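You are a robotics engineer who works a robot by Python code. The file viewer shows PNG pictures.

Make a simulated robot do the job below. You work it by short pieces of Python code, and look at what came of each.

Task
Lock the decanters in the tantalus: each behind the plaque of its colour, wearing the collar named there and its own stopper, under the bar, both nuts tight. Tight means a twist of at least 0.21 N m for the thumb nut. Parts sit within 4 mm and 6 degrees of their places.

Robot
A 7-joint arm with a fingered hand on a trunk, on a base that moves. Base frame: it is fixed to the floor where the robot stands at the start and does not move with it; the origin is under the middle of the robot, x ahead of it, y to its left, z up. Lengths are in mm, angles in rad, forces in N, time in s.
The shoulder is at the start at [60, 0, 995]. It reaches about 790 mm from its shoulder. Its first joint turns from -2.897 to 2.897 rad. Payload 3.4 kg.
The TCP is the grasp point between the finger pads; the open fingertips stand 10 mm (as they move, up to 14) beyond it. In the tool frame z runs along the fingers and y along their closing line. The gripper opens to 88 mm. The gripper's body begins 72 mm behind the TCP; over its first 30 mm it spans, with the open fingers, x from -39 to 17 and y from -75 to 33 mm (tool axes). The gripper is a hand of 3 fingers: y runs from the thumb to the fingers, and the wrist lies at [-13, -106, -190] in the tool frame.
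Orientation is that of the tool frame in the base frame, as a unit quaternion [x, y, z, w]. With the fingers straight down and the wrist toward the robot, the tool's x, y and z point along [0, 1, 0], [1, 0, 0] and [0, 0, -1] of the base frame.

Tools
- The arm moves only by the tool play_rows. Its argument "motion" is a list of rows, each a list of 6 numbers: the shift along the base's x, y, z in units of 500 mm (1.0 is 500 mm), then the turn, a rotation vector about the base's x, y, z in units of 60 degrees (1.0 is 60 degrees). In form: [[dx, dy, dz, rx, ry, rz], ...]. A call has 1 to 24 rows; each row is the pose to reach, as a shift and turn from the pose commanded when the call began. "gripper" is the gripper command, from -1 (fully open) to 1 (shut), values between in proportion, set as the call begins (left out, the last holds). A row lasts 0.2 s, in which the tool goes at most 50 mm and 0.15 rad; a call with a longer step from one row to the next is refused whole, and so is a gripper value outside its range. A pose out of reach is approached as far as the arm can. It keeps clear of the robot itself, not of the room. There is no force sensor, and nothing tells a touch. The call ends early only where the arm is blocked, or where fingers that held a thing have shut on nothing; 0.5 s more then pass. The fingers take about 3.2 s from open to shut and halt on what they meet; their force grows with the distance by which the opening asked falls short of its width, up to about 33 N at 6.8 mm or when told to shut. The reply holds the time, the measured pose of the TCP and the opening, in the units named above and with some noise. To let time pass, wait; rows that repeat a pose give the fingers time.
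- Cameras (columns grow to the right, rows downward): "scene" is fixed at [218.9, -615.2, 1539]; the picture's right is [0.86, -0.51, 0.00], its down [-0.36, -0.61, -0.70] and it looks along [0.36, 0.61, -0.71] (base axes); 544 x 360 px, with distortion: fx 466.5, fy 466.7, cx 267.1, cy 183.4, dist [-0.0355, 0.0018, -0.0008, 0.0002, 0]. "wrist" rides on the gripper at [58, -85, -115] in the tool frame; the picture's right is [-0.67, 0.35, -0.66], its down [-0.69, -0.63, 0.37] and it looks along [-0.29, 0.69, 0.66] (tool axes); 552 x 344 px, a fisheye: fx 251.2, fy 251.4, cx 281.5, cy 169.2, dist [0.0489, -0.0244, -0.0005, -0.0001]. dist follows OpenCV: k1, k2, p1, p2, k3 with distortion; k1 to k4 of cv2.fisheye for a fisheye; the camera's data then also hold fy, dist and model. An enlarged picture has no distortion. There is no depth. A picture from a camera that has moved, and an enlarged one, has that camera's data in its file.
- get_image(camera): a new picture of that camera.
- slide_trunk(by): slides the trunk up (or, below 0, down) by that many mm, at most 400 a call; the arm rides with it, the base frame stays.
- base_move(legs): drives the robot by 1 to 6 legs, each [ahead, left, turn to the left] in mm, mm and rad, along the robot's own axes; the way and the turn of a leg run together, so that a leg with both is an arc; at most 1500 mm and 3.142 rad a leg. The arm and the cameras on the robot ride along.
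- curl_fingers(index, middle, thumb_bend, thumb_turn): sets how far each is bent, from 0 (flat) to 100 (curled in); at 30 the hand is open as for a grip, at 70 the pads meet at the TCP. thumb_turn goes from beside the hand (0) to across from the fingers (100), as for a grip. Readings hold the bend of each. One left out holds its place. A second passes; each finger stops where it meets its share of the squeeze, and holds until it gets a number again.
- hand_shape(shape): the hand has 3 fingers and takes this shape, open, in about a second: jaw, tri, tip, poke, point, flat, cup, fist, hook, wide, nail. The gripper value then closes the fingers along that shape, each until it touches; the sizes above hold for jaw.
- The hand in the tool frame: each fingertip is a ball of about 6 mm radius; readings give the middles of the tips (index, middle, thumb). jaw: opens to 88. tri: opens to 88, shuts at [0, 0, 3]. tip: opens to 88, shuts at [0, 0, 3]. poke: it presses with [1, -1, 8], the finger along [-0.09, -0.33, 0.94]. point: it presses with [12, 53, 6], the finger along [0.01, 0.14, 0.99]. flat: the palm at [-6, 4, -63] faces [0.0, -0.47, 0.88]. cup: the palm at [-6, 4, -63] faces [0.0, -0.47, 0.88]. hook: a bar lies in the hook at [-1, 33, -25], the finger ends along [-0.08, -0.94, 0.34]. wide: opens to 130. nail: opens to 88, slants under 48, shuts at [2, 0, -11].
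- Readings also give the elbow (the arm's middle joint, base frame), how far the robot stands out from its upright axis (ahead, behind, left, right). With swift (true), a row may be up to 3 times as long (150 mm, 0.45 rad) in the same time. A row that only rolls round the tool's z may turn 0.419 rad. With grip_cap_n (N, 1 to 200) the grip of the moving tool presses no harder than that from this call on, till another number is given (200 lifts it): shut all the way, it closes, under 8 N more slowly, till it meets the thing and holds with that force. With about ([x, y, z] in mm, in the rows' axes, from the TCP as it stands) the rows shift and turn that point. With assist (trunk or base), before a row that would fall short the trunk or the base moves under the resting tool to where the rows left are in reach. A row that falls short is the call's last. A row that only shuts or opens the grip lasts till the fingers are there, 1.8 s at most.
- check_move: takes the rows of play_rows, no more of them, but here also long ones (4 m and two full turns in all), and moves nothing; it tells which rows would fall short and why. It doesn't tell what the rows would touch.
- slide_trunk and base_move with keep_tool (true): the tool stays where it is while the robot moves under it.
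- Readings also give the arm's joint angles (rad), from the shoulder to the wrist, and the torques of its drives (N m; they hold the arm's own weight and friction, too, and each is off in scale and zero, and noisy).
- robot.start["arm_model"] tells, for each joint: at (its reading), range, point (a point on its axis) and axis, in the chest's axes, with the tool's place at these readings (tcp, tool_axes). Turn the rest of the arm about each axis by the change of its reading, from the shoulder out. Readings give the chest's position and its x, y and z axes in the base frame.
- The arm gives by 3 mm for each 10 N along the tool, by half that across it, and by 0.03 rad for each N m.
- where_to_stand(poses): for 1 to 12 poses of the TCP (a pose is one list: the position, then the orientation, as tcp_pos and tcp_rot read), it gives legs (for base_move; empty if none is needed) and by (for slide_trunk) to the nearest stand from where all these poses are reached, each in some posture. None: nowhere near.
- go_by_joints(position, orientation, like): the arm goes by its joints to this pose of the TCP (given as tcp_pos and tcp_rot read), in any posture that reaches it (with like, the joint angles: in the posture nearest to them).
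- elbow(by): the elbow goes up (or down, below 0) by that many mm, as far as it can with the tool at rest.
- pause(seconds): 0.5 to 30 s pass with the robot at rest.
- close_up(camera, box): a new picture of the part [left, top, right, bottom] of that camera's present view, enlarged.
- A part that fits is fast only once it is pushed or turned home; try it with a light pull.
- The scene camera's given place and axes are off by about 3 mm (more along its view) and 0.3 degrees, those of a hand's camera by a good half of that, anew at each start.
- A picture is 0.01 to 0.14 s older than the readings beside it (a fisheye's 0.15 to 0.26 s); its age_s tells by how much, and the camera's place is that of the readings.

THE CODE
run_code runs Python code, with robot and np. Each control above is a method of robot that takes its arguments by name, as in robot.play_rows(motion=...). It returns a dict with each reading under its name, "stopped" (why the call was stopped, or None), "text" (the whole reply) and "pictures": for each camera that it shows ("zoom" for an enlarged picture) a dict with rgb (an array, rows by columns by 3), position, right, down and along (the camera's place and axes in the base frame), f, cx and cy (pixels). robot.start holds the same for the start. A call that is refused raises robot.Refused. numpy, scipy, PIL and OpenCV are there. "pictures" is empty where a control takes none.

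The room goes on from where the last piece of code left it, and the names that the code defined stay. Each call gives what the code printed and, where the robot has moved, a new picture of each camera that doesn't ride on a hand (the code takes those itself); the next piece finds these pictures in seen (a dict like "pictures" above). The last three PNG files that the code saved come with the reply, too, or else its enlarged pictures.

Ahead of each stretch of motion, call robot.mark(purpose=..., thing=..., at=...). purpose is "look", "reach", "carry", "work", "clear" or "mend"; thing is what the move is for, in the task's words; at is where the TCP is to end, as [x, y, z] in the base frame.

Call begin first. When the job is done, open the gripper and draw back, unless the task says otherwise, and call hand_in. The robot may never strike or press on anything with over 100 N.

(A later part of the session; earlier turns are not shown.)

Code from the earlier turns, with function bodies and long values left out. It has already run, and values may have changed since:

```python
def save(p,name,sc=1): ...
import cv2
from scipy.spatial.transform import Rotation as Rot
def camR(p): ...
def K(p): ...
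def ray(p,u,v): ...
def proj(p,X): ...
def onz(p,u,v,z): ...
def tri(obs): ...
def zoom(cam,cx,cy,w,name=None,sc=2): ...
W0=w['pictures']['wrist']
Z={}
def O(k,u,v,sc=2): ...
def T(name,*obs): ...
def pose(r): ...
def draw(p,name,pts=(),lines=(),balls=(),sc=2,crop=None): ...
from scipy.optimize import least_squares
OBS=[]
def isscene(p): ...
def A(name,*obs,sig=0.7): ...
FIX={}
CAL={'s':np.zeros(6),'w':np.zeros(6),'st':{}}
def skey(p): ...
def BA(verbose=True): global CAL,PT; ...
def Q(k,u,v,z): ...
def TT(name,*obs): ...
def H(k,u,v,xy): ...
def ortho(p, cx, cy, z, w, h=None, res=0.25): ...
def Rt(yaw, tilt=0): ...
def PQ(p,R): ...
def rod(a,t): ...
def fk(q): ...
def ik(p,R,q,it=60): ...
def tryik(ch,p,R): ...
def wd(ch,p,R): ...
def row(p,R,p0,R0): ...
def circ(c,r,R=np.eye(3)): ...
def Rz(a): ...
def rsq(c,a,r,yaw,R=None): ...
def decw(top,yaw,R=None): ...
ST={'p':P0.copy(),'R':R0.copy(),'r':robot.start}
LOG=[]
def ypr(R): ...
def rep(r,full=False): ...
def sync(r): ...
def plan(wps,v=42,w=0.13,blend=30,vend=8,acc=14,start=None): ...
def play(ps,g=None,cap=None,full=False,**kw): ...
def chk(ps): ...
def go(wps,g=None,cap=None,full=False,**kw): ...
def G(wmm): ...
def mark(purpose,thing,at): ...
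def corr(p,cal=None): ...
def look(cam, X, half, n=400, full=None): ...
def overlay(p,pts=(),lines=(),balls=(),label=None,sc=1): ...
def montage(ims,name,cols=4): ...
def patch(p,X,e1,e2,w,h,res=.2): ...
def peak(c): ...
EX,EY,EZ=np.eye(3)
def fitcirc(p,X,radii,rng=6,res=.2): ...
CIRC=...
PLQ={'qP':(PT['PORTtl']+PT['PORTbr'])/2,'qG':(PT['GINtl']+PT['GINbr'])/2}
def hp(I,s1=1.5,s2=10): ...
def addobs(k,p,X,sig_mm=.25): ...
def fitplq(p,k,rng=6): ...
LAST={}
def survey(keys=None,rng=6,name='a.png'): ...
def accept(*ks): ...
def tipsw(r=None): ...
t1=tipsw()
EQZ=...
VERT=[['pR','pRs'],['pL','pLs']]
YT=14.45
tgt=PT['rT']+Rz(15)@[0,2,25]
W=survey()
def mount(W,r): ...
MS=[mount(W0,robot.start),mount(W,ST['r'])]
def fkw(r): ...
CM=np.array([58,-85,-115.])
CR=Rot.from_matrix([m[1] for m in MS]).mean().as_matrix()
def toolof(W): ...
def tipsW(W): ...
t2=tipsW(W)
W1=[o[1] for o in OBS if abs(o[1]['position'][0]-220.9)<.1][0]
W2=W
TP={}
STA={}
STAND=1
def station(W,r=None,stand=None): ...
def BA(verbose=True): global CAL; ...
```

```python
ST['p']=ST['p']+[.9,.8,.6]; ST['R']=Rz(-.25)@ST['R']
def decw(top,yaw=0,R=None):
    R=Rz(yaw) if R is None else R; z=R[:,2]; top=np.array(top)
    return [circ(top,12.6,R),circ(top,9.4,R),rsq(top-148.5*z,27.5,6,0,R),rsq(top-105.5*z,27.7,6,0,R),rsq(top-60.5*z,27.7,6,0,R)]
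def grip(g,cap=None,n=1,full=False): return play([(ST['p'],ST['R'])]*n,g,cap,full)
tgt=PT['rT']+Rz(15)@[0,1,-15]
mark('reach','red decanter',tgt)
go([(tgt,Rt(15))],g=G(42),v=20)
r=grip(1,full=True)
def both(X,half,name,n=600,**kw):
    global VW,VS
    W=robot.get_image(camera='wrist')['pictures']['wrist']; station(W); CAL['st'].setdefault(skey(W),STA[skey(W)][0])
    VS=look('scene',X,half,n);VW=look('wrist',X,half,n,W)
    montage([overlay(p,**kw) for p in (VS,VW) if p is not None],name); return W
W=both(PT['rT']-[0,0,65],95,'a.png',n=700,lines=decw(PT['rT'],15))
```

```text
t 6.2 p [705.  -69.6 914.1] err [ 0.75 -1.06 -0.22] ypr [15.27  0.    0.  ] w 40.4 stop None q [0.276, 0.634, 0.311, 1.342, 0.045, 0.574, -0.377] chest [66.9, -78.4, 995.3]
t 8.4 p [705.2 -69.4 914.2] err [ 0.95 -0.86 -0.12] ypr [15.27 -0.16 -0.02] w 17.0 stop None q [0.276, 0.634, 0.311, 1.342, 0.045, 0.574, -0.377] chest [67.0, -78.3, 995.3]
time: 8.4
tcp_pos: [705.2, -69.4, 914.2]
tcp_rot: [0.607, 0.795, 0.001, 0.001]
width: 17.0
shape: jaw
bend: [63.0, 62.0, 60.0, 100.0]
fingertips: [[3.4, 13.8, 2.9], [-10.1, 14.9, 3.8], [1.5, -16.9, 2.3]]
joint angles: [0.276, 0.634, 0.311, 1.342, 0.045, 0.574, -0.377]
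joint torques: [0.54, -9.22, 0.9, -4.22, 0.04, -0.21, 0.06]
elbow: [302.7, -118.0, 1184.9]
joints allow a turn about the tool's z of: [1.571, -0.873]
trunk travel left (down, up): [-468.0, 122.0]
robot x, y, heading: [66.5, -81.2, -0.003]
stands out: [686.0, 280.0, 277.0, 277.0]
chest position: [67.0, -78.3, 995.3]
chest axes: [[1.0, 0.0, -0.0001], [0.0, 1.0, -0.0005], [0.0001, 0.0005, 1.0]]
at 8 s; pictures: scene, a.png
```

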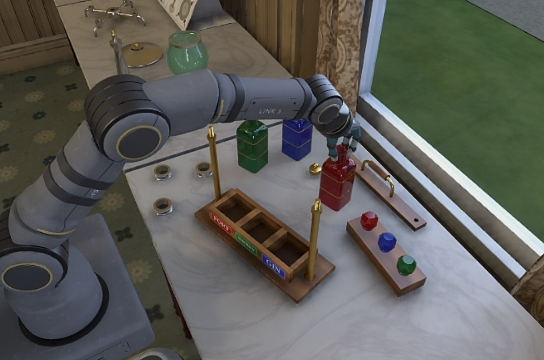

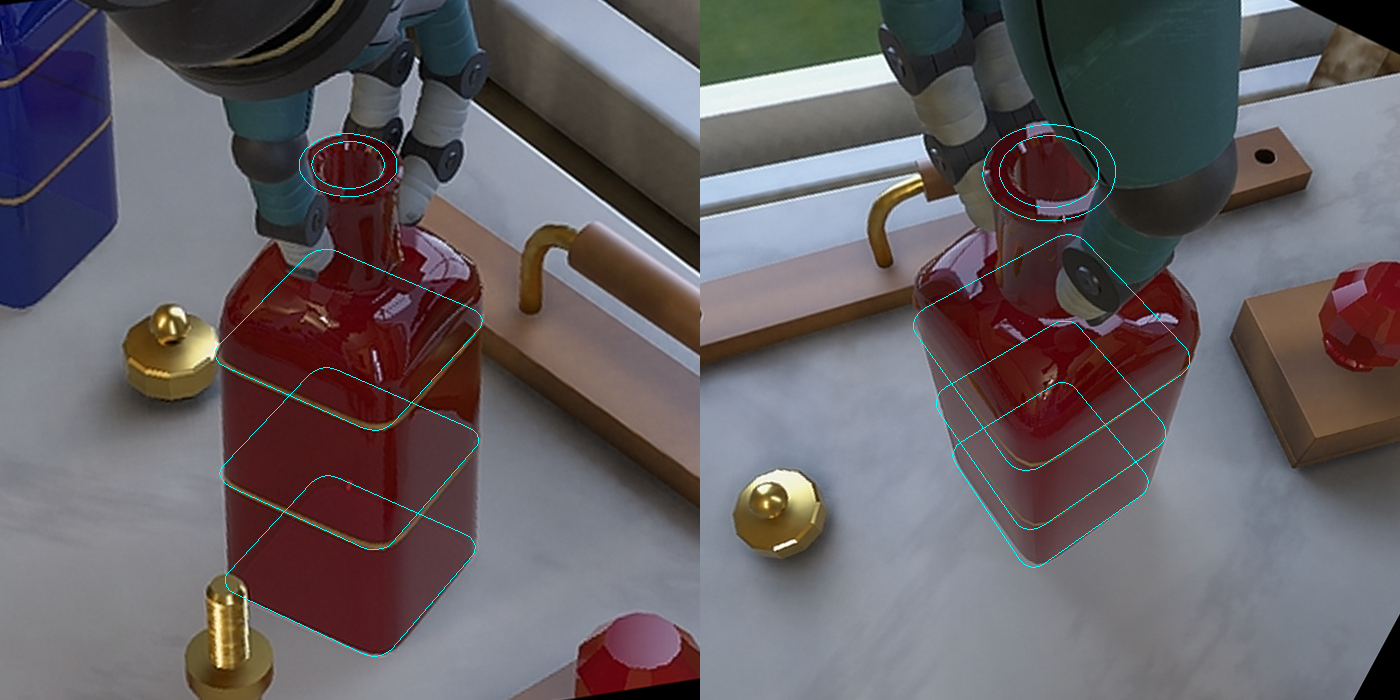

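```python
def tant():
    global YT,TC,PK,ZF
    d=PT['pL']-PT['pR']; YT=np.degrees(np.arctan2(-d[0],d[1])); TC=(PT['pL']+PT['pR'])/2; sc=np.linalg.norm(d)/263.3
    ZF=PT['qS'][2]+16.6; TC[2]=ZF
    PK={k:TC+Rz(YT)@[0,s*75*sc,0] for k,s in (('r',1),('g',0),('b',-1))}; print(YT,TC,PK)
tant()
pkl=lambda:[rsq(PK[k],30,.1,YT) for k in PK]
montage([overlay(Z['t'],lines=pkl(),sc=2)],'b.png')
g0=ST['p'].copy(); OFF=g0-PT['rT']
hov=np.r_[PK['r'][:2],ZF+8+148.5]+OFF
mark('carry','red decanter',hov-[0,0,40])
go([(g0+[0,0,72],Rt(15)),(hov+[0,0,18],Rt(YT)),(hov,None)],v=30,acc=8,vend=4,blend=[30,16])
top=hov-OFF
W=both(top-[0,0,90],110,'a.png',n=700,lines=decw(top,YT)+pkl())
```

```text
14.533242037961415 [505.64 -90.94 829.11] {'r': array([487.02, -19.11, 829.11]), 'g': array([505.64, -90.94, 829.11]), 'b': array([ 524.26, -162.78,  829.11])}
t 11.8 p [484.5 -18.2 970.2] err [-2.26 -0.05 -0.41] ypr [14.79  0.2  -0.3 ] w 13.7 stop None q [0.368, -0.302, 0.389, 2.265, 0.457, 0.565, -0.529] chest [66.4, -78.2, 995.0]
at 12 s; pictures: scene, b.png, a.png
```

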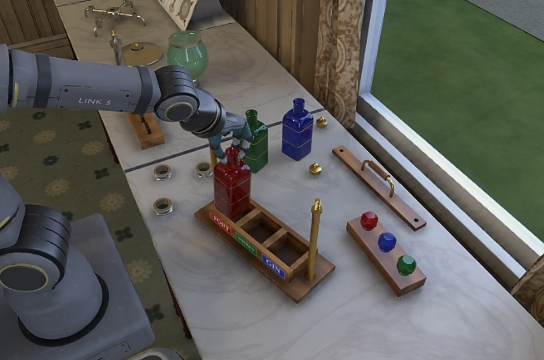

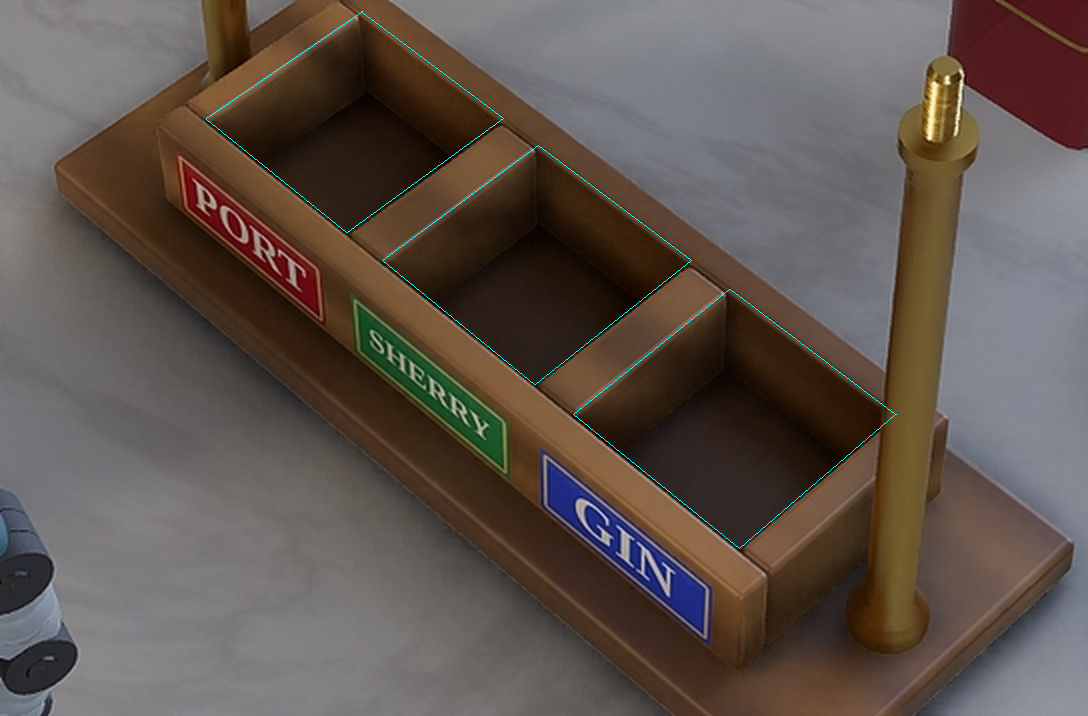

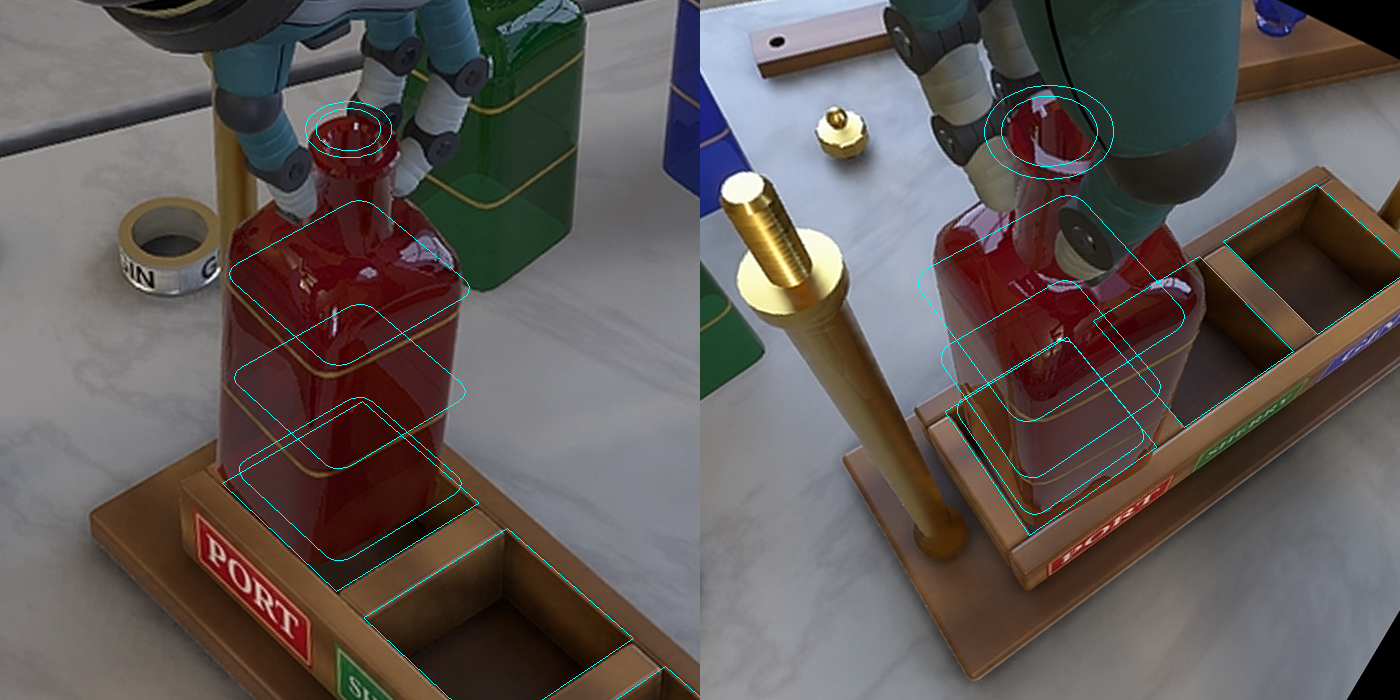

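```python
print(ST['r']['text'])
def dense(L,step=.5):
    s=np.r_[0,np.cumsum(np.linalg.norm(np.diff(L,axis=0),axis=1))];t=np.arange(0,s[-1],step);return np.array([np.interp(t,s,L[:,j]) for j in range(3)]).T
def ridge(p,s):
    I=np.asarray(p['rgb']).astype(np.float32); g=np.minimum(I[...,0],I[...,1])-I[...,2]*.8
    g=g-cv2.medianBlur(np.clip(g+128,0,255).astype(np.uint8),15).astype(np.float32)+128
    return cv2.GaussianBlur(np.clip(g,0,25),(0,0),s)
from scipy.ndimage import map_coordinates
from scipy.optimize import minimize
DB=dict(a=27.6,r=6,h1=60.5,h2=105.5)
def fitdec(pics,top,R,free=None,scales=(6,3,1.5),db=False,topw=0):
    pics=[corr(p) for p in pics]; x=np.zeros(9); top=np.array(top,float)
    def model(x):
        Rr=Rot.from_rotvec(x[3:6]/50).as_matrix()@R; c=top-83*R[:,2]+x[:3]; return c+83*Rr[:,2],Rr
    B=dense(rsq([0,0,0],DB['a'],DB['r'],0),1.); N=np.roll(B,-1,0)-np.roll(B,1,0);N=np.cross(N,EZ);N/=np.linalg.norm(N,axis=1)[:,None]
    free=free or list(range(6))
    for s in scales:
        maps=[ridge(p,s) for p in pics]; t,Rr=model(x)
        vis=[[(((p['position']-(t-h*Rr[:,2]+B@Rr.T))*(N@Rr.T)).sum(1)>.12*np.linalg.norm(p['position']-t)) for h in (DB['h1'],DB['h2'])] for p in pics]
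        def f(y):
            xx=x.copy();xx[free]=y; t,Rr=model(xx); tot=0
            for p,m,vv in zip(pics,maps,vis):
                for h,v in zip((DB['h1']+xx[6],DB['h2']+xx[7]),vv):
                    if v.any(): uv=proj(p,t-h*Rr[:,2]+(B[v]+N[v]*xx[8])@Rr.T); tot+=map_coordinates(m,uv.T[::-1],order=1).mean()
            return -tot*s+topw*np.sum((t-top)**2)
        o=minimize(f,x[free],method='BFGS',options=dict(eps=.03)); x[free]=o.x
    t,Rr=model(x); print('top',t,'bottom',t-148*Rr[:,2],'ypr',Rot.from_matrix(Rr).as_euler('ZYX',degrees=True),'score',round(-o.fun,1),x[6:]); return t,Rr
fitdec([Z['r'],Z['w3']],PT['rT'],Rz(15),free=[5,6,7,8],scales=(2,1))
fitdec([Z['gb'],Z['w3']],PT['gT'],Rz(21.5),free=[5,6,7,8],scales=(2,1))
fitdec([Z['gb'],Z['w3']],PT['bT'],Rz(15.8),free=[5,6,7,8],scales=(2,1))
V1,V2=VS,VW
W=survey(['pLs','hL','qP','qS','qG','sr','sb','sg','bT','gT','cG'],name='b.png')
tp=TT('top',(V1,353,146,1),(V2,362,139,1))
t,Rr=fitdec([V1,V2],tp,Rz(8))
montage([overlay(p,lines=decw(t,R=Rr)+pkl()) for p in (V1,V2)],'a.png')
both(t,35,'c.png',lines=decw(t,R=Rr)[:2])
```

```text
time: 11.8
tcp_pos: [484.5, -18.2, 970.2]
tcp_rot: [0.61, 0.792, -0.003, 0.001]
width: 13.7
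shape: jaw
bend: [67.0, 61.0, 60.0, 100.0]
fingertips: [[5.4, 10.5, 2.1], [-8.3, 15.0, 4.2], [0.5, -15.3, 1.4]]
joint angles: [0.368, -0.302, 0.389, 2.265, 0.457, 0.565, -0.529]
joint torques: [0.12, -2.75, -1.06, -5.79, 0.18, -0.38, 0.09]
elbow: [87.7, -48.8, 1253.3]
joints allow a turn about the tool's z of: [0.524, -3.142]
trunk travel left (down, up): [-468.0, 122.0]
robot x, y, heading: [66.5, -81.2, -0.003]
stands out: [466.0, 280.0, 277.0, 277.0]
chest position: [66.4, -78.2, 995.0]
chest axes: [[1.0, 0.0, 0.0004], [0.0, 1.0, -0.0007], [-0.0004, 0.0007, 1.0]]
top [704.51 -69.51 929.32] bottom [704.51 -69.51 781.32] ypr [16.18  0.    0.  ] score 70.7 [-0.63 -0.57 -0.01]
top [607.51 126.18 929.3 ] bottom [607.51 126.18 781.3 ] ypr [21.57  0.    0.  ] score 67.7 [-0.28 -0.23 -0.08]
top [721.01 110.27 929.3 ] bottom [721.01 110.27 781.3 ] ypr [15.81  0.    0.  ] score 79.4 [-0.24 -0.16 -0.08]
pLs [-2.21 -2.49  0.  ] 5.22
hL [-0.84  0.95  0.  ] 6.51
qP [-0.08  0.21  1.29] 0.95
qS [-0.01  0.33  0.89] 0.9
qG [0.1  0.1  0.36] 0.89
sr [6.  2.2 0. ] -1.0
sb [0.01 0.56 0.  ] 3.99
sg [0.04 0.58 0.  ] 4.37
bT [0.64 0.35 0.  ] 6.22
gT [0.6  0.34 0.  ] 3.55
cG [0.34 0.76 0.  ] 2.64
top [487.24 -22.03 981.77] [0.3, 0.3]
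top [486.28 -25.27 985.44] bottom [479.71 -17.44 837.8 ] ypr [11.9   1.87  3.49] score 57.9 [0. 0. 0.]
at 12 s; pictures: b.png, a.png, c.png
```

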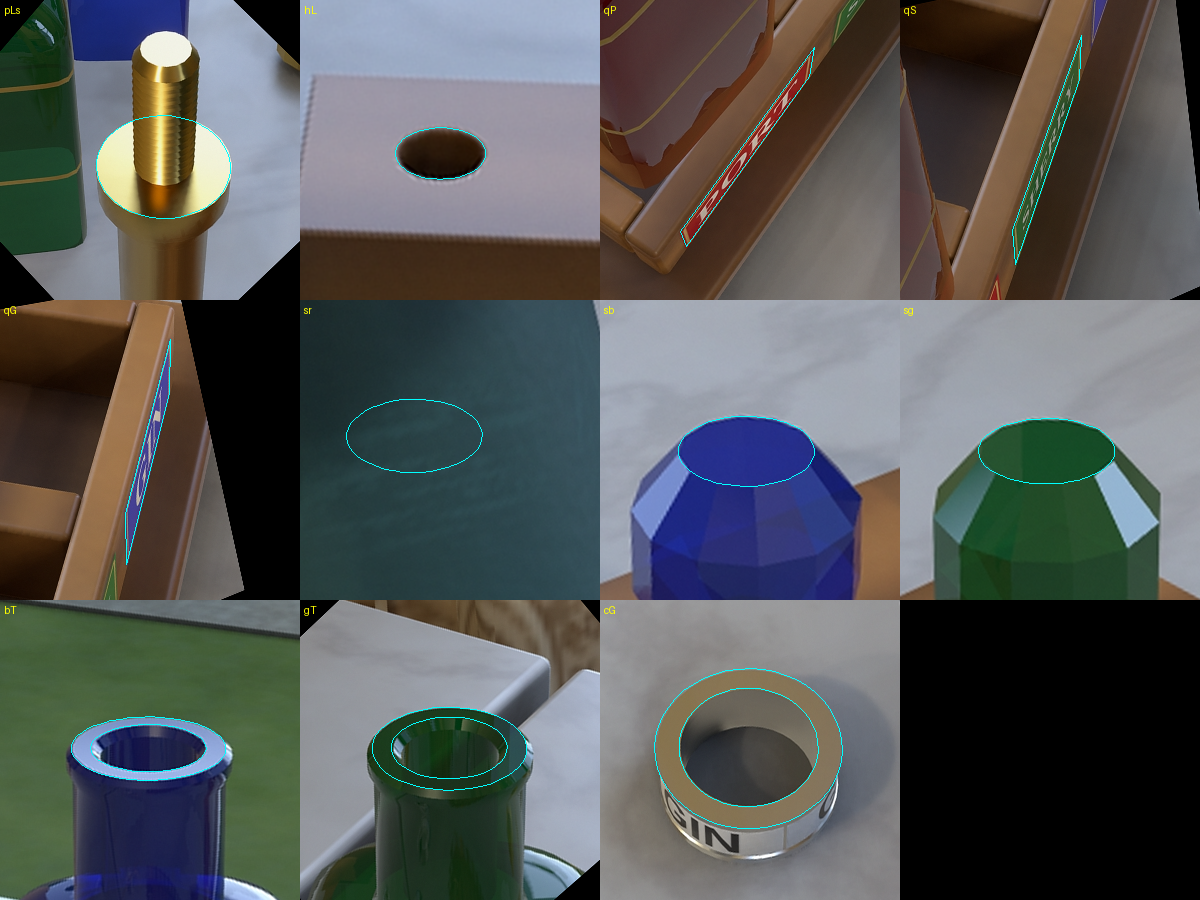

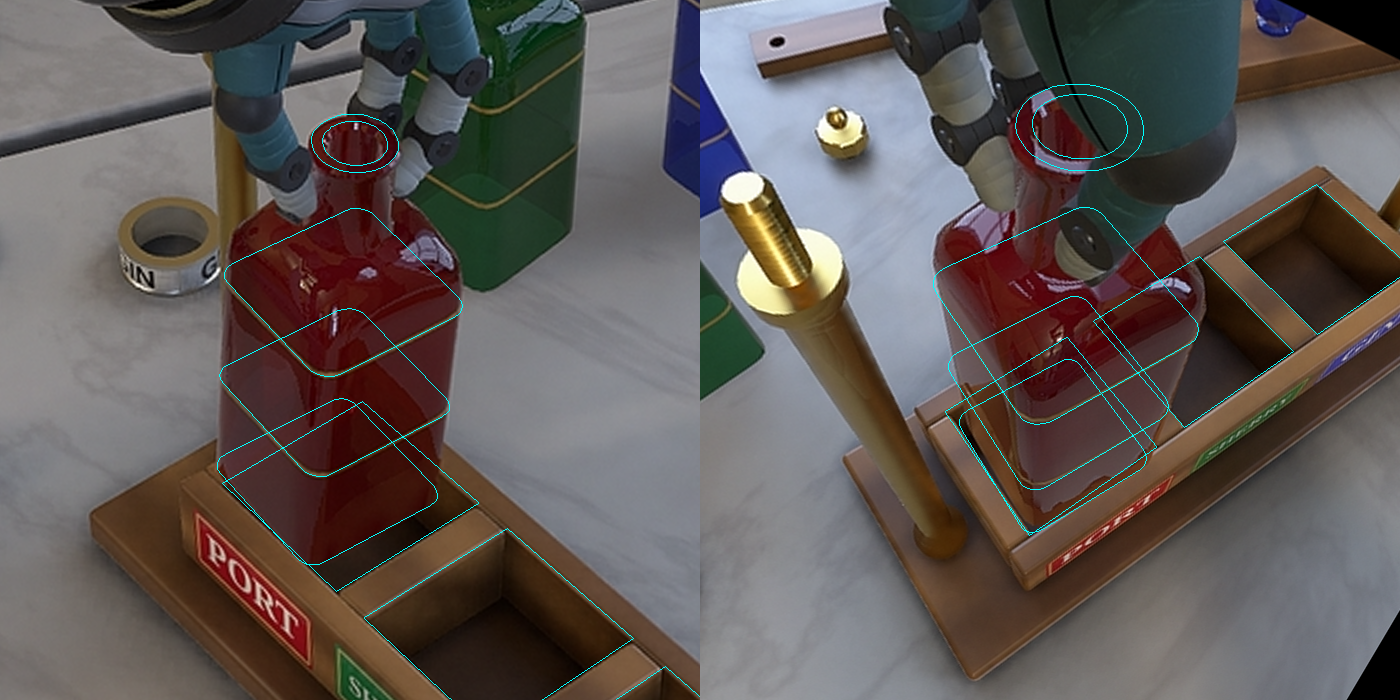

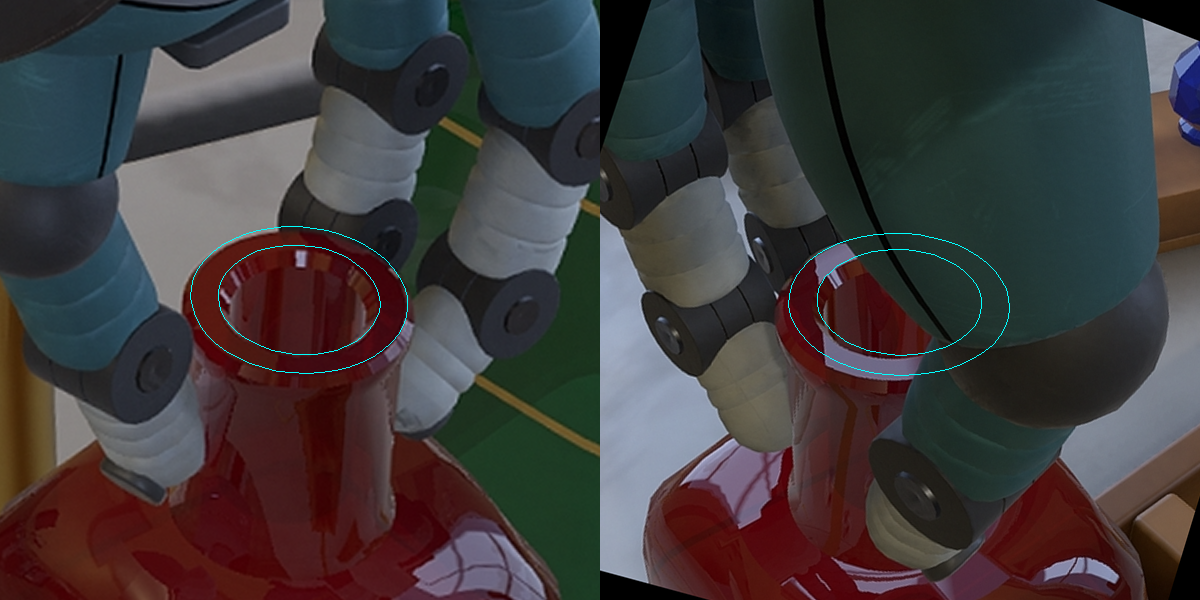

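```python
accept('pLs','hL','qP','qS','qG','sb','sg','bT','gT','cG'); A('pL',(LAST['pLs'][0],165,48,1),sig=2)
DB.update(a=27.5,h1=60.2,h2=105.2)
BA(['pL','pR','gT','bT','cG','cS','cP','qS']); tant()
tp=TT('top',(VS,297,301,1),(VW,288,308,1))
t,Rr=fitdec([V1,V2],tp,Rr,topw=1)
montage([overlay(p,lines=decw(t,R=Rr)+pkl()) for p in (V1,V2)],'a.png')
montage([overlay(p,lines=decw(t,R=Rr)[:2]) for p in (VS,VW)],'b.png')
print(toolof(W)[0]-ST['p'],ypr(toolof(W)[1]))
```

```text
cost 20.4 n 129
scene [-3.56 -2.16  5.26  6.49 -4.03 -0.68] [1.5  1.27 1.56 1.51 1.81 1.84]
wrist [ 1.   -0.81  4.12  0.05  2.71  0.5 ] [0.43 0.42 0.77 1.69 1.69 1.53]
stands [-1.95  0.67 -0.03  0.   -0.   -0.  ] [1.07 1.14 1.6  0.01 0.01 0.01]
bT [721.25 110.23 929.32] [1.01 0.89 0.84] maxerr 1.5
cG [494.44 159.05 794.7 ] [0.97 1.18 1.43] maxerr 0.9
cP [406.12 199.53 794.69] [1.05 1.57 1.45] maxerr 1.0
cS [367.01  97.3  794.7 ] [0.89 1.29 1.45] maxerr 1.0
gT [607.81 126.13 929.32] [0.94 0.88 0.84] maxerr 1.7
pL [ 472.7    34.49 1005.23] [0.74 0.7  0.7 ] maxerr 0.3
pR [ 538.19 -217.17 1005.2 ] [0.74 0.62 0.71] maxerr 0.1
qS [ 465.68 -102.21  812.51] [0.74 0.61 0.85] maxerr 0.2
14.587701705918553 [505.45 -91.34 829.11] {'r': array([486.79, -19.66, 829.11]), 'g': array([505.45, -91.34, 829.11]), 'b': array([ 524.1 , -163.03,  829.11])}
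top [486.71 -24.04 984.03] [0.0, 0.0]
top [486.47 -24.65 984.37] bottom [479.79 -17.26 836.71] ypr [12.    1.94  3.34] score 58.2 [0. 0. 0.]
[-1.91 -0.1  -1.14] [14.73  0.11 -0.14]
at 12 s; pictures: a.png, b.png
```

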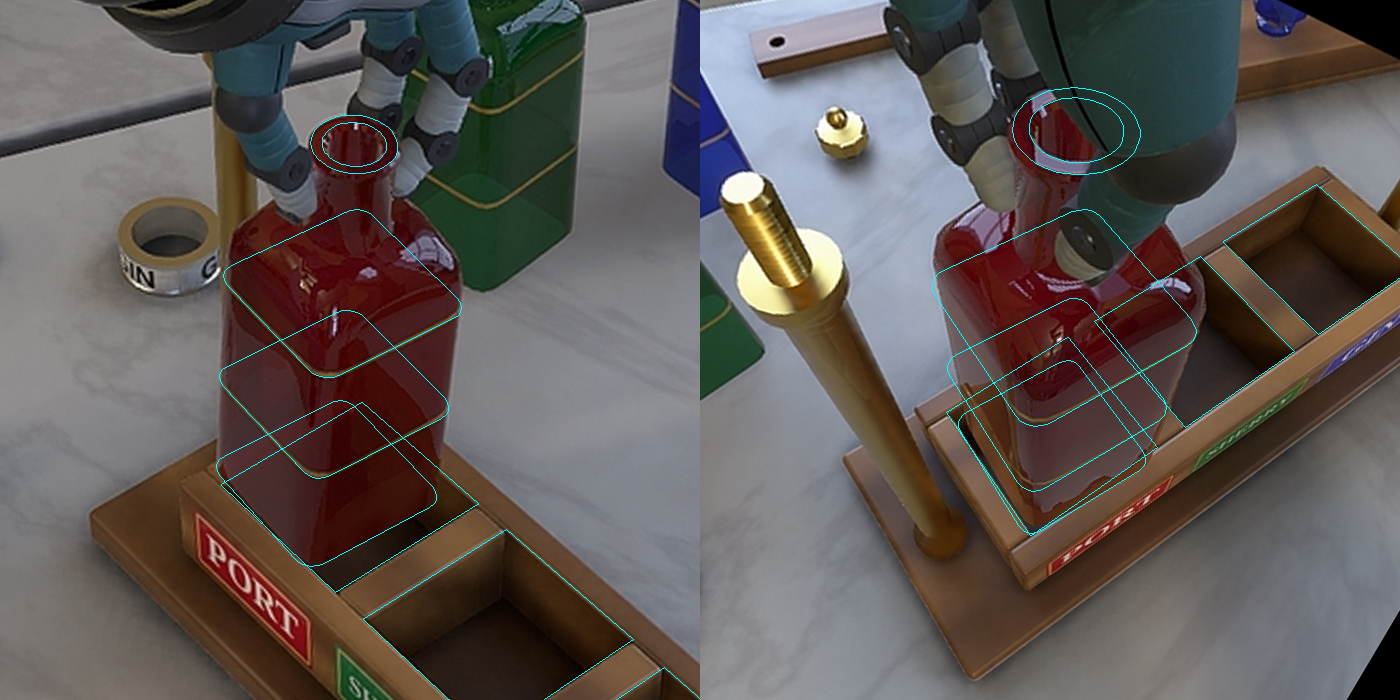

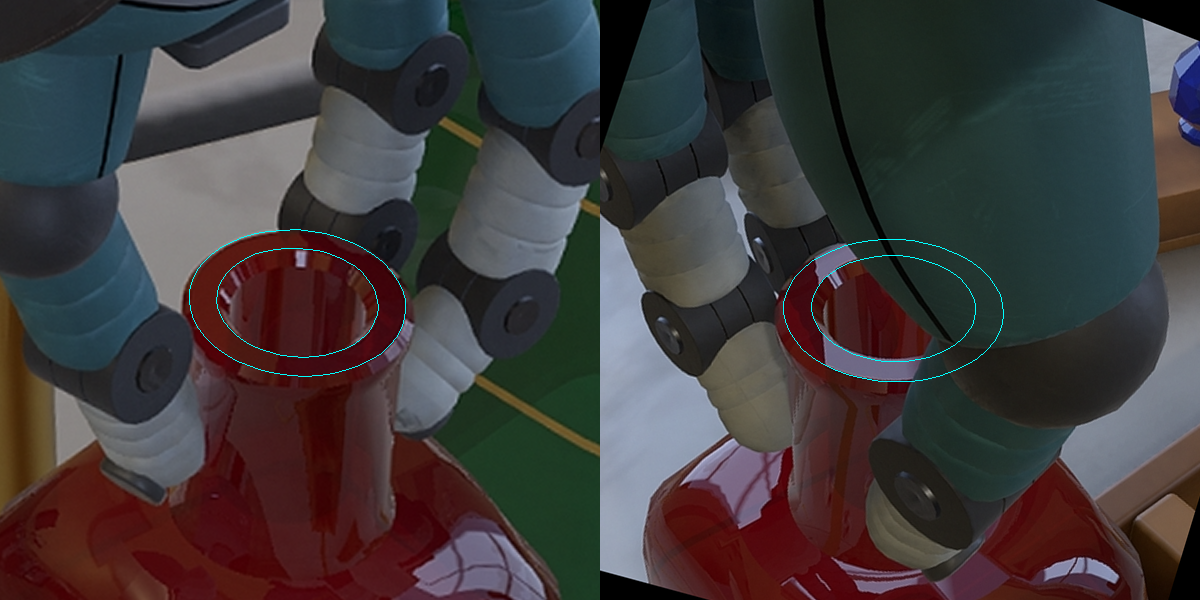

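```python
def fixpose(W,X,Rx,Xg,Rg):
    # commanded pose which brings the held thing (X,Rx) to (Xg,Rg)
    p,R=toolof(W); D=Rg@Rx.T; return np.array(Xg)+D@(p-X)+(ST['p']-p),D@ST['R']
def measdec(top,R,keys=('hL','sb','sg','qG')):
    global V1,V2,W
    W=both(top-[0,0,90],110,'a.png',n=700); V1,V2=VS,VW
    reg(W,keys)
    t,Rr=fitdec([V1,V2],top,R)
    montage([overlay(p,lines=decw(t,R=Rr)+pkl()) for p in (V1,V2)],'a.png'); print(ST['r']['fingertips'],'in tool',toolof(W)[1].T@(t-toolof(W)[0])); return t,Rr
def reg(W,keys,show=False):
    # register this wrist station on known marks (no change of the map)
    ob=[]
    for k in keys:
        try: p=look('wrist',PT[k],42 if k in PLQ else max(CIRC[k])+12,300,W)
        except robot.Refused: p=None
        if p is None: continue
        X,s=fitplq(p,k,5) if k in PLQ else fitcirc(p,PT[k],CIRC[k],4)
        if s>(.8 if k in PLQ else 2.5): ob.append((k,p,proj(corr(p),X)[0]))
    key=skey(W)
    def res(x):
        cal=dict(CAL,st={key:x}); r=[(x-STA[key][0])/np.array([.7,.7,.7,1.3,1.3,1.3])]
        for k,p,uv in ob: r.append((proj(corr(p,cal),PT[k])[0]-uv)*np.linalg.norm(PT[k]-p['position'])/p['f']/.25)
        return np.concatenate(r)
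    s=least_squares(res,STA[key][0],loss='soft_l1'); CAL['st'][key]=s.x; print('reg',[o[0] for o in ob],s.x-STA[key][0],round(s.cost,1),'tool-cmd',toolof(W)[0]-ST['p'])
p1,R1=fixpose(W,t,Rr,np.r_[PK['r'][:2],ZF+3+148],Rz(YT))
mark('carry','red decanter',p1-[0,0,35])
ps=plan([(p1,R1)],v=10,w=.05,acc=8,vend=6);print(len(ps),chk(ps+[(p1-[0,0,36],R1)]))
play(ps,cap=18)
t,Rr=measdec(np.r_[PK['r'][:2],ZF+3+148],Rz(YT),('pLs','hL','sb','sg','qG','qP'));print(PK['r'])
```

```text
3 every row is in reach
t 13.0 p [487.4 -13.8 964.7] err [-0.1   0.16 -1.29] ypr [17.38 -1.53 -3.43] w 16.0 stop None q [0.344, -0.311, 0.403, 2.297, 0.452, 0.497, -0.569] chest [66.4, -78.2, 995.0]
reg ['pLs', 'hL', 'sb', 'sg', 'qG', 'qP'] [-0.51 -0.53 -0.01  0.22 -1.02 -1.03] 1.5 tool-cmd [-0.89  0.6  -1.73]
top [487.37 -17.71 978.31] bottom [487.93 -19.36 830.32] ypr [11.6  -0.09 -0.67] score 60.0 [0. 0. 0.]
[[4.2, 10.9, 1.9], [-10.0, 14.4, 2.9], [1.5, -16.0, 1.6]] in tool [ -5.21  -0.17 -13.77]
[486.79 -19.66 829.11]
at 13 s; pictures: scene, a.png
```

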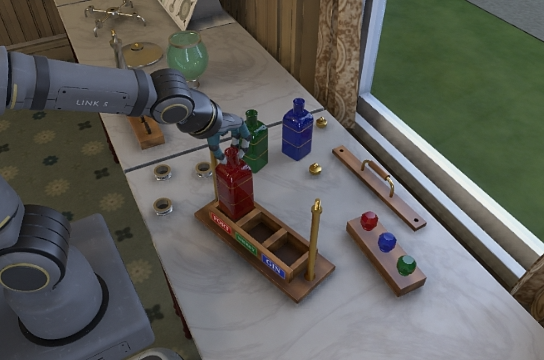

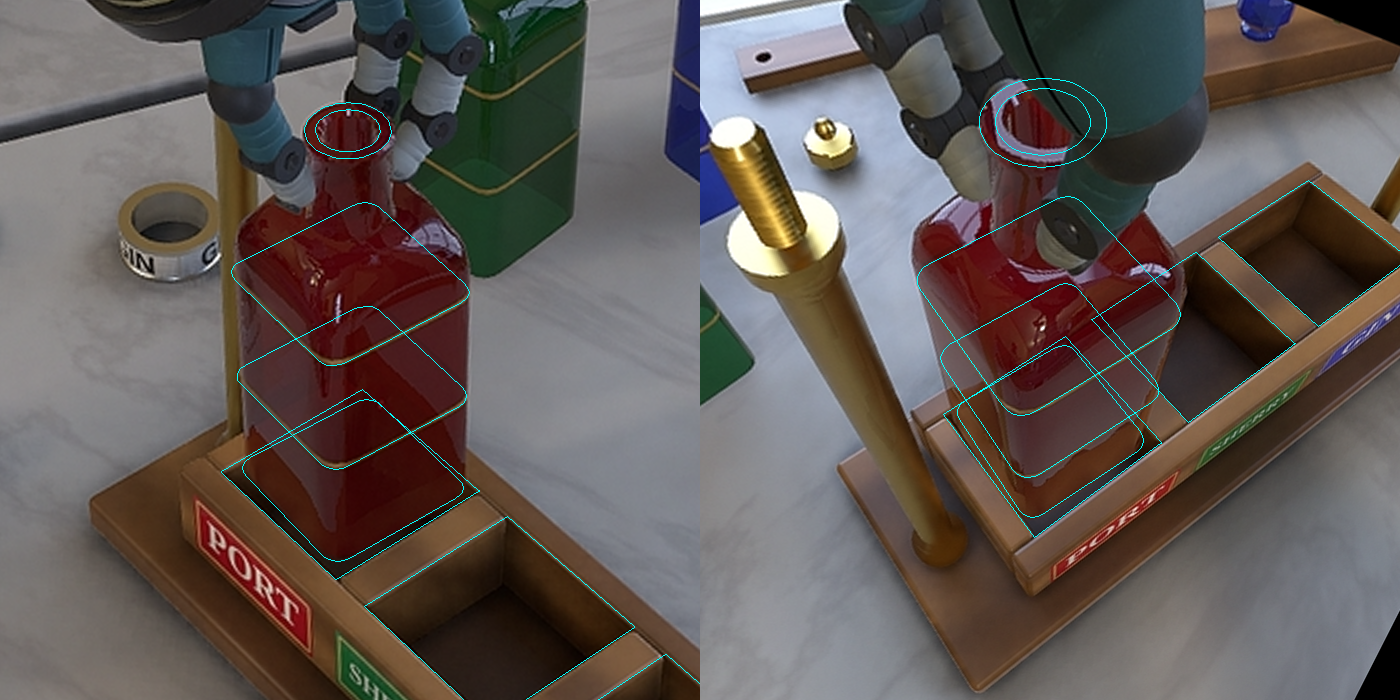

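```python
print(TT('floor corner',('t1',627,549),('w2',493,388)))
ZP=ZF-32.4
p1,R1=fixpose(W,t,Rr,np.r_[PK['r'][:2],ZF+1+148],Rz(YT))
play([(p1,R1)]+[(p1-[0,0,d],R1) for d in (1,4,10,18,26,31,33.5)])
t,Rr=measdec(np.r_[PK['r'][:2],ZP+148],Rz(YT),('pLs','hL','sb','sg','qG','qP','bT','gT'));print(PK['r'],ZP,ST['r']['joint torques'])
```

```text
floor corner [507.25  15.98 796.76] [0.1, 0.1]
[507.25  15.98 796.76]
t 15.2 p [485.8 -16.8 931.8] err [-0.83 -1.01 -0.54] ypr [20.5  -1.64 -2.77] w 15.9 stop None q [0.253, -0.237, 0.304, 2.361, 0.579, 0.398, -0.773] chest [66.5, -78.2, 995.0]
reg ['pLs', 'hL', 'sb', 'sg', 'qG', 'qP', 'bT', 'gT'] [-0.18 -0.33 -0.37  0.61  0.89  0.34] 1.4 tool-cmd [-0.99 -0.05 -0.4 ]
top [486.79 -21.84 946.54] bottom [486.55 -20.12 798.55] ypr [20.49 -0.15  0.66] score 59.1 [0. 0. 0.]
[[4.3, 9.2, 2.9], [-9.1, 15.0, 3.4], [-0.9, -16.7, 2.5]] in tool [ -6.69  -0.56 -14.33]
[486.79 -19.66 829.11] 796.7086418787649 [-0.02, -3.27, -0.39, -5.19, 0.17, -0.43, 0.12]
at 15 s; pictures: scene, a.png
```

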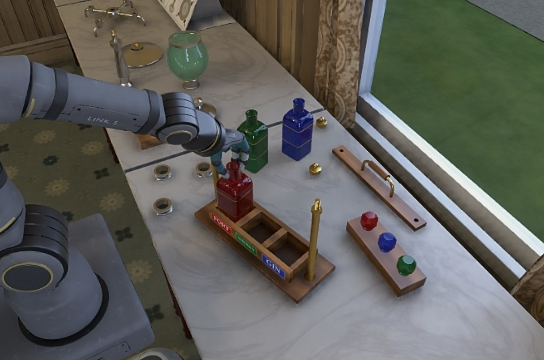

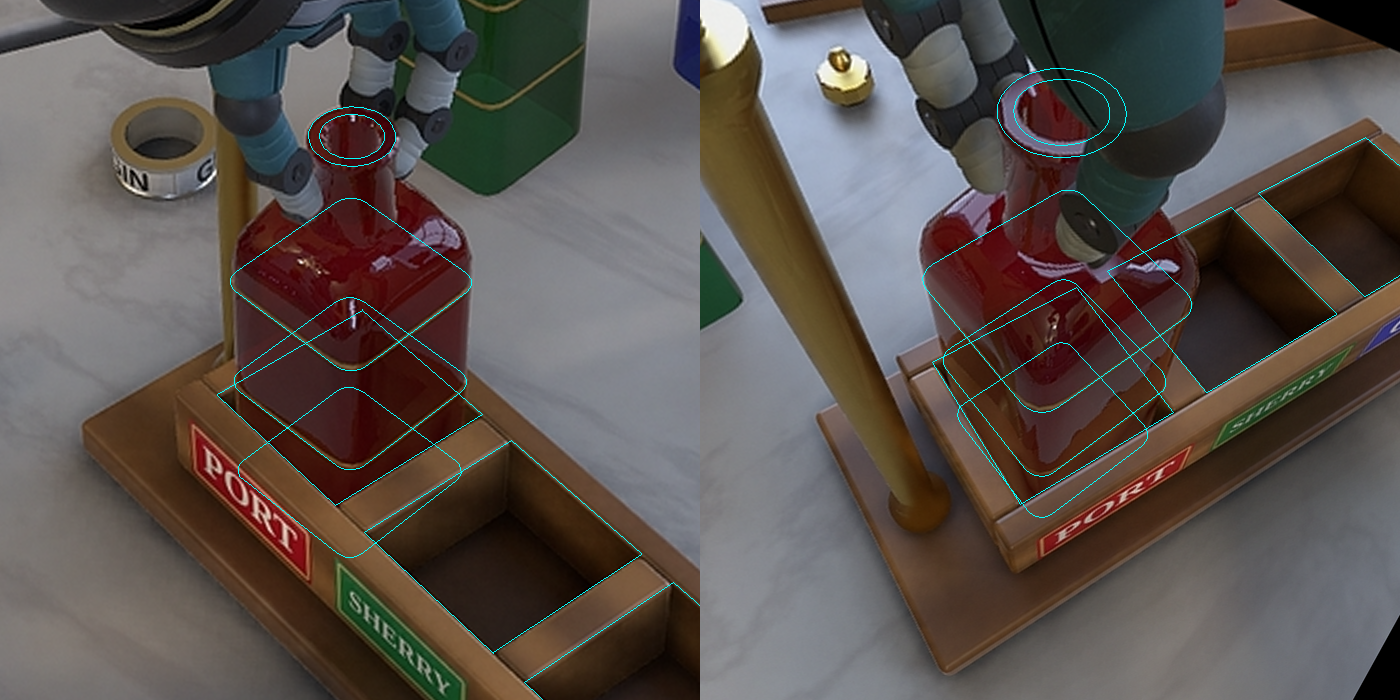

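```python
p1,R1=fixpose(W,t,Rr,np.r_[PK['r'][:2],ZP+148],Rz(YT))
play(plan([(p1+[0,0,1.2],R1)],v=10,w=.06,acc=10,vend=10)+[(p1-[0,0,.6],R1)])
KR=('pLs','hL','sb','sg','qG','qP','bT','gT')
t,Rr=measdec(np.r_[PK['r'][:2],ZP+148],Rz(YT),KR);print(PK['r'],ZP,ST['r']['joint torques'])
```

```text
t 16.0 p [487.2 -14.3 929.5] err [-0.07 -0.61 -0.34] ypr [14.68 -1.77 -3.41] w 15.6 stop None q [0.349, -0.253, 0.442, 2.37, 0.438, 0.351, -0.518] chest [67.1, -78.7, 995.5]
reg ['pLs', 'sb', 'sg', 'qP', 'bT', 'gT'] [-0.45  0.86 -0.36  4.59 -1.91 -5.14] 8.4 tool-cmd [-0.11 -0.41  0.09]
top [488.14 -20.23 944.71] bottom [487.83 -20.82 796.71] ypr [13.84  0.17 -0.19] score 59.3 [0. 0. 0.]
[[5.3, 10.7, 2.8], [-9.1, 15.0, 3.4], [-1.7, -16.2, 2.6]] in tool [ -7.05  -0.19 -14.39]
[486.79 -19.66 829.11] 796.7086418787649 [0.67, -2.36, -0.51, -3.37, -0.05, -0.18, 0.07]
at 16 s; pictures: scene, a.png
```

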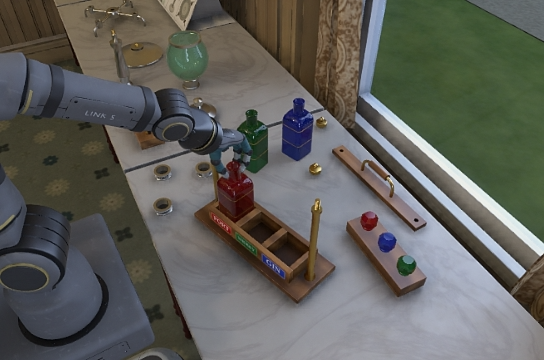

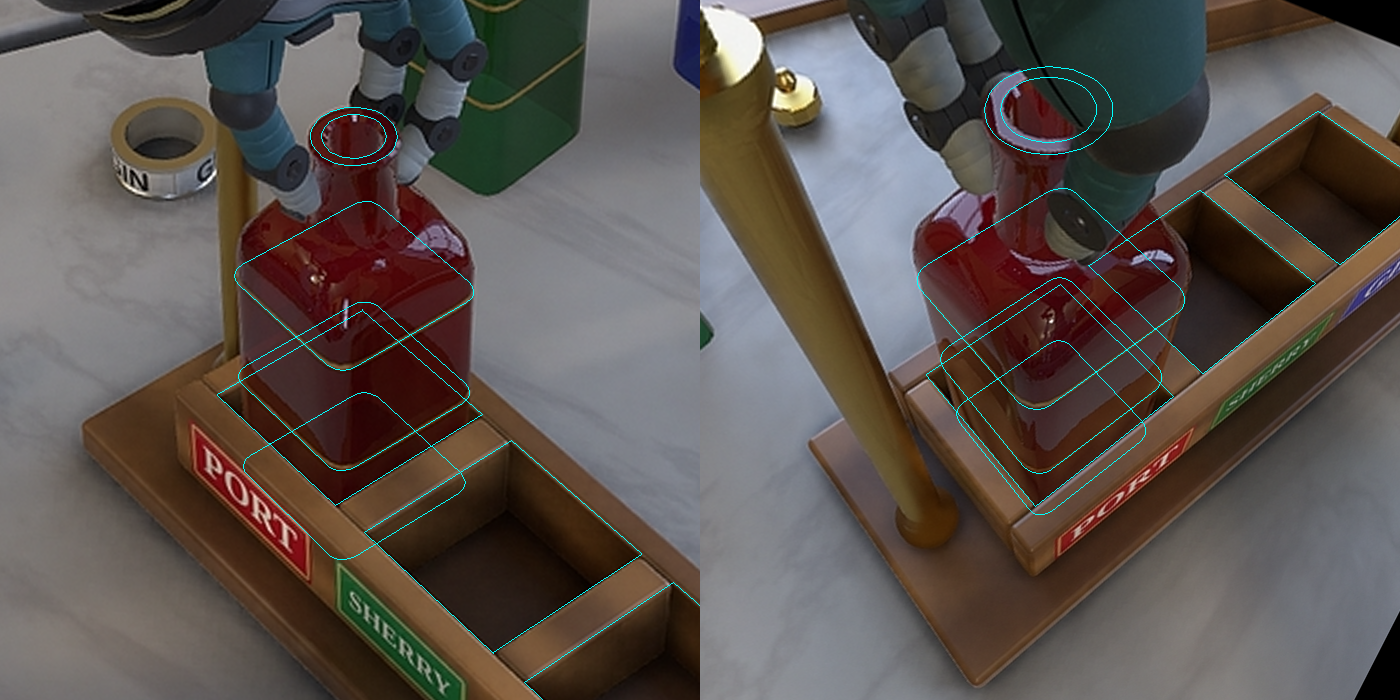

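```python
PT['rP']=t.copy(); CIRC['rP']=CIRC.pop('rT')
def handpts(w):
    S=[]
    for x in (5,-10):
        for a in np.linspace(0,1,5): S.append([x*(1+a*.6),w/2+5+a*14,3-a*42,7+a*3]); S.append([x*1.6,(w/2+19)*(1-a)+20*a,-39-a*35,11])
    for a in np.linspace(0,1,5): S.append([0,-w/2-5-a*14,3-a*42,7+a*4]); S.append([3,-(w/2+19)*(1-a)-30*a,-39-a*45,16])
    for a in np.linspace(0,1,7): S.append([-12,-25-81*a,-92-98*a,min(50,28+a*70)])
    S.append([58,-85,-115,28]); return np.array(S)
def obstacles():
    o={'postL':(PT['pL'],9),'postR':(PT['pR'],9)}
    for k in ('rT','gT','bT','rP','gP','bP'):
        if k in CIRC: o[k]=(PT[k],14); o[k+'body']=(PT[k]-[0,0,36],37)
    o.update(EXTRA); return o
EXTRA={}
def clear(ps,w,held=()):
    S=np.r_[handpts(w),np.array(held).reshape(-1,4)]; out={}
    ps=[(ST['p'],ST['R'])]+list(ps); pp=[(a[0]*(1-t)+b[0]*t,a[1]*(1-t)+b[1]*t) for a,b in zip(ps,ps[1:]) for t in (.25,.5,.75,1)]
    X=np.array([p+S[:,:3]@R.T for p,R in pp])
    for k,(top,r) in obstacles().items():
        dr=np.linalg.norm(X[...,:2]-top[:2],axis=2)-r; dz=X[...,2]-top[2]
        d=np.where((dr>0)&(dz>0),np.hypot(dr,dz),np.maximum(dr,dz))-S[:,3]
        if d.min()<30: out[k]=(round(float(d.min())),int(np.argmin(d.min(1))//4))
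    out['table']=round(float((X[...,2]-S[:,3]).min()-780.5)); return out
mark('clear','red decanter',ST['p']+[0,0,45])
grip(G(46))
tgt=PT['gT']+Rz(21.6)@[0,3,-15]
ps=plan([(ST['p']+[0,-3,52],Rt(15)),([580,20,982],Rt(18)),(tgt+[0,0,55],Rt(21.6)),(tgt,None)],blend=[18,50,20],vend=6);print(len(ps),chk(ps),clear(ps,46))
```

```text
t 17.5 p [487.4 -13.9 929. ] err [ 0.13 -0.21 -0.84] ypr [14.68 -1.77 -3.41] w 44.9 stop None q [0.351, -0.25, 0.443, 2.37, 0.438, 0.347, -0.518] chest [67.2, -78.7, 995.4]
10 every row is in reach {'postL': (23, 0), 'gT': (7, 8), 'gTbody': (11, 9), 'rP': (7, 0), 'rPbody': (14, 0), 'table': 124}
at 17 s; pictures: scene
```

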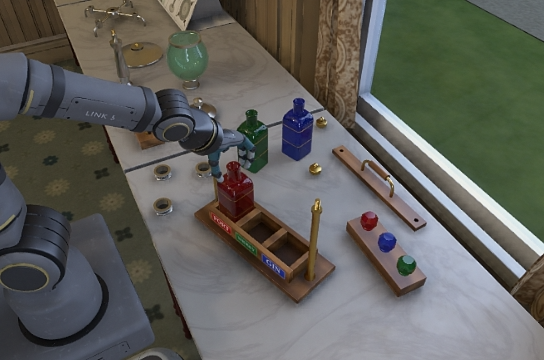

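```python
mark('reach','green decanter',tgt)
ps=plan([(ST['p']+[0,-3,55],Rt(15)),([580,20,984],Rt(18)),(tgt+[0,0,60],Rt(21.6)),(tgt,None)],blend=[18,50,20],v=32,acc=10,vend=4)
play(ps)
W=both(PT['gT']-[0,0,10],45,'a.png',lines=decw(PT['gT'],21.6)[:2]); reg(W,('gT','bT','hL','hR','sr','rP'))
print(toolof(W)[1].T@(PT['gT']-toolof(W)[0]),ST['r']['fingertips'])
```

```text
t 20.6 p [606.4 129.3 912.6] err [-0.3   0.38 -1.72] ypr [21.92  0.06  0.09] w 45.1 stop None q [-0.023, 0.407, 0.435, 1.705, -0.384, 0.438, 0.286] chest [67.6, -78.6, 995.4]
reg ['gT', 'hR'] [-0.44  0.74  0.05  0.45  0.06 -0.93] 1.3 tool-cmd [-0.89  0.31 -2.05]
[ -3.62   0.7  -17.05] [[5.0, 28.3, 3.1], [-10.5, 29.2, 3.2], [-0.3, -29.8, 3.0]]
at 21 s; pictures: scene, a.png
```

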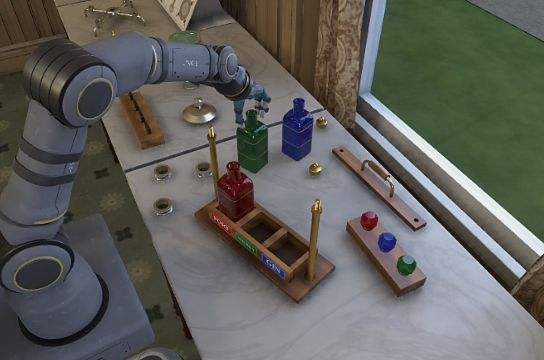

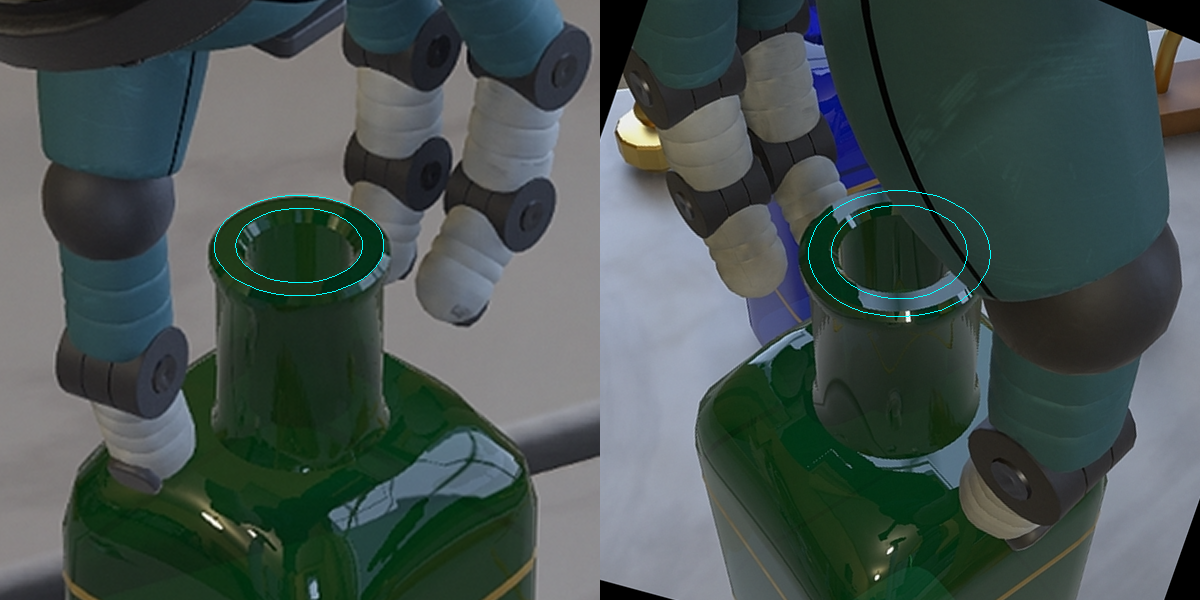

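```python
r=grip(1,cap=18); print(r['fingertips'])
def carrydec(k,yaw,name):
    T0=PT[k+'T'].copy(); CIRC.pop(k+'T'); g0=ST['p'].copy()
    goal=np.r_[PK[k][:2],ZF+7+148]
    p1,R1=fixpose(W,T0,Rz(yaw),goal,Rz(YT))
    ps=plan([(g0+[0,0,70],None),(p1+Rz(YT)@[105,0,14],R1),(p1+[0,0,14],None),(p1,None)],v=30,acc=8,vend=3,blend=[35,45,14])
    print(len(ps),chk(ps),clear(ps,18,[[-3,0,z,33] for z in (40,80,110)]))
    assert 'every row' in chk(ps)
    mark('carry',name,p1-[0,0,39]); play(ps); return goal
assert 12<r['width']<26
goal=carrydec('g',21.6,'green decanter')
t,Rr=measdec(goal,Rz(YT),('pLs','pRs','hL','sg','sb','qG','qS','qP','bT'));print(PK['g'])
```

```text
t 22.6 p [606.5 129.5 912.6] err [-0.2   0.58 -1.72] ypr [21.92  0.    0.  ] w 20.5 stop None q [-0.023, 0.407, 0.435, 1.705, -0.384, 0.438, 0.284] chest [67.6, -78.5, 995.4]
[[6.4, 14.4, 3.1], [-9.5, 15.7, 2.5], [0.4, -16.1, 2.0]]
16 every row is in reach {'rP': (26, 14), 'rPbody': (3, 14), 'table': -7}
t 26.1 p [506.1 -90.3 966.7] err [ 1.36 -1.97 -2.41] ypr [14.7   0.09 -0.07] w 18.2 stop None q [0.675, -0.202, 0.454, 2.189, 0.635, 0.634, -0.887] chest [67.5, -78.8, 995.7]
reg ['pLs', 'pRs', 'hL', 'sg', 'qG', 'qS', 'qP', 'bT'] [-0.84 -0.94 -1.42  2.51  0.68 -0.54] 7.2 tool-cmd [-0.31 -0.   -1.  ]
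top [506.46 -93.35 982.77] bottom [502.85 -88.11 834.91] ypr [15.29  0.81  2.33] score 62.2 [0. 0. 0.]
[[4.2, 13.6, 3.1], [-9.1, 15.8, 3.9], [-0.5, -15.4, 2.7]] in tool [ -5.38   0.68 -14.66]
[505.45 -91.34 829.11]
at 26 s; pictures: scene, a.png
```

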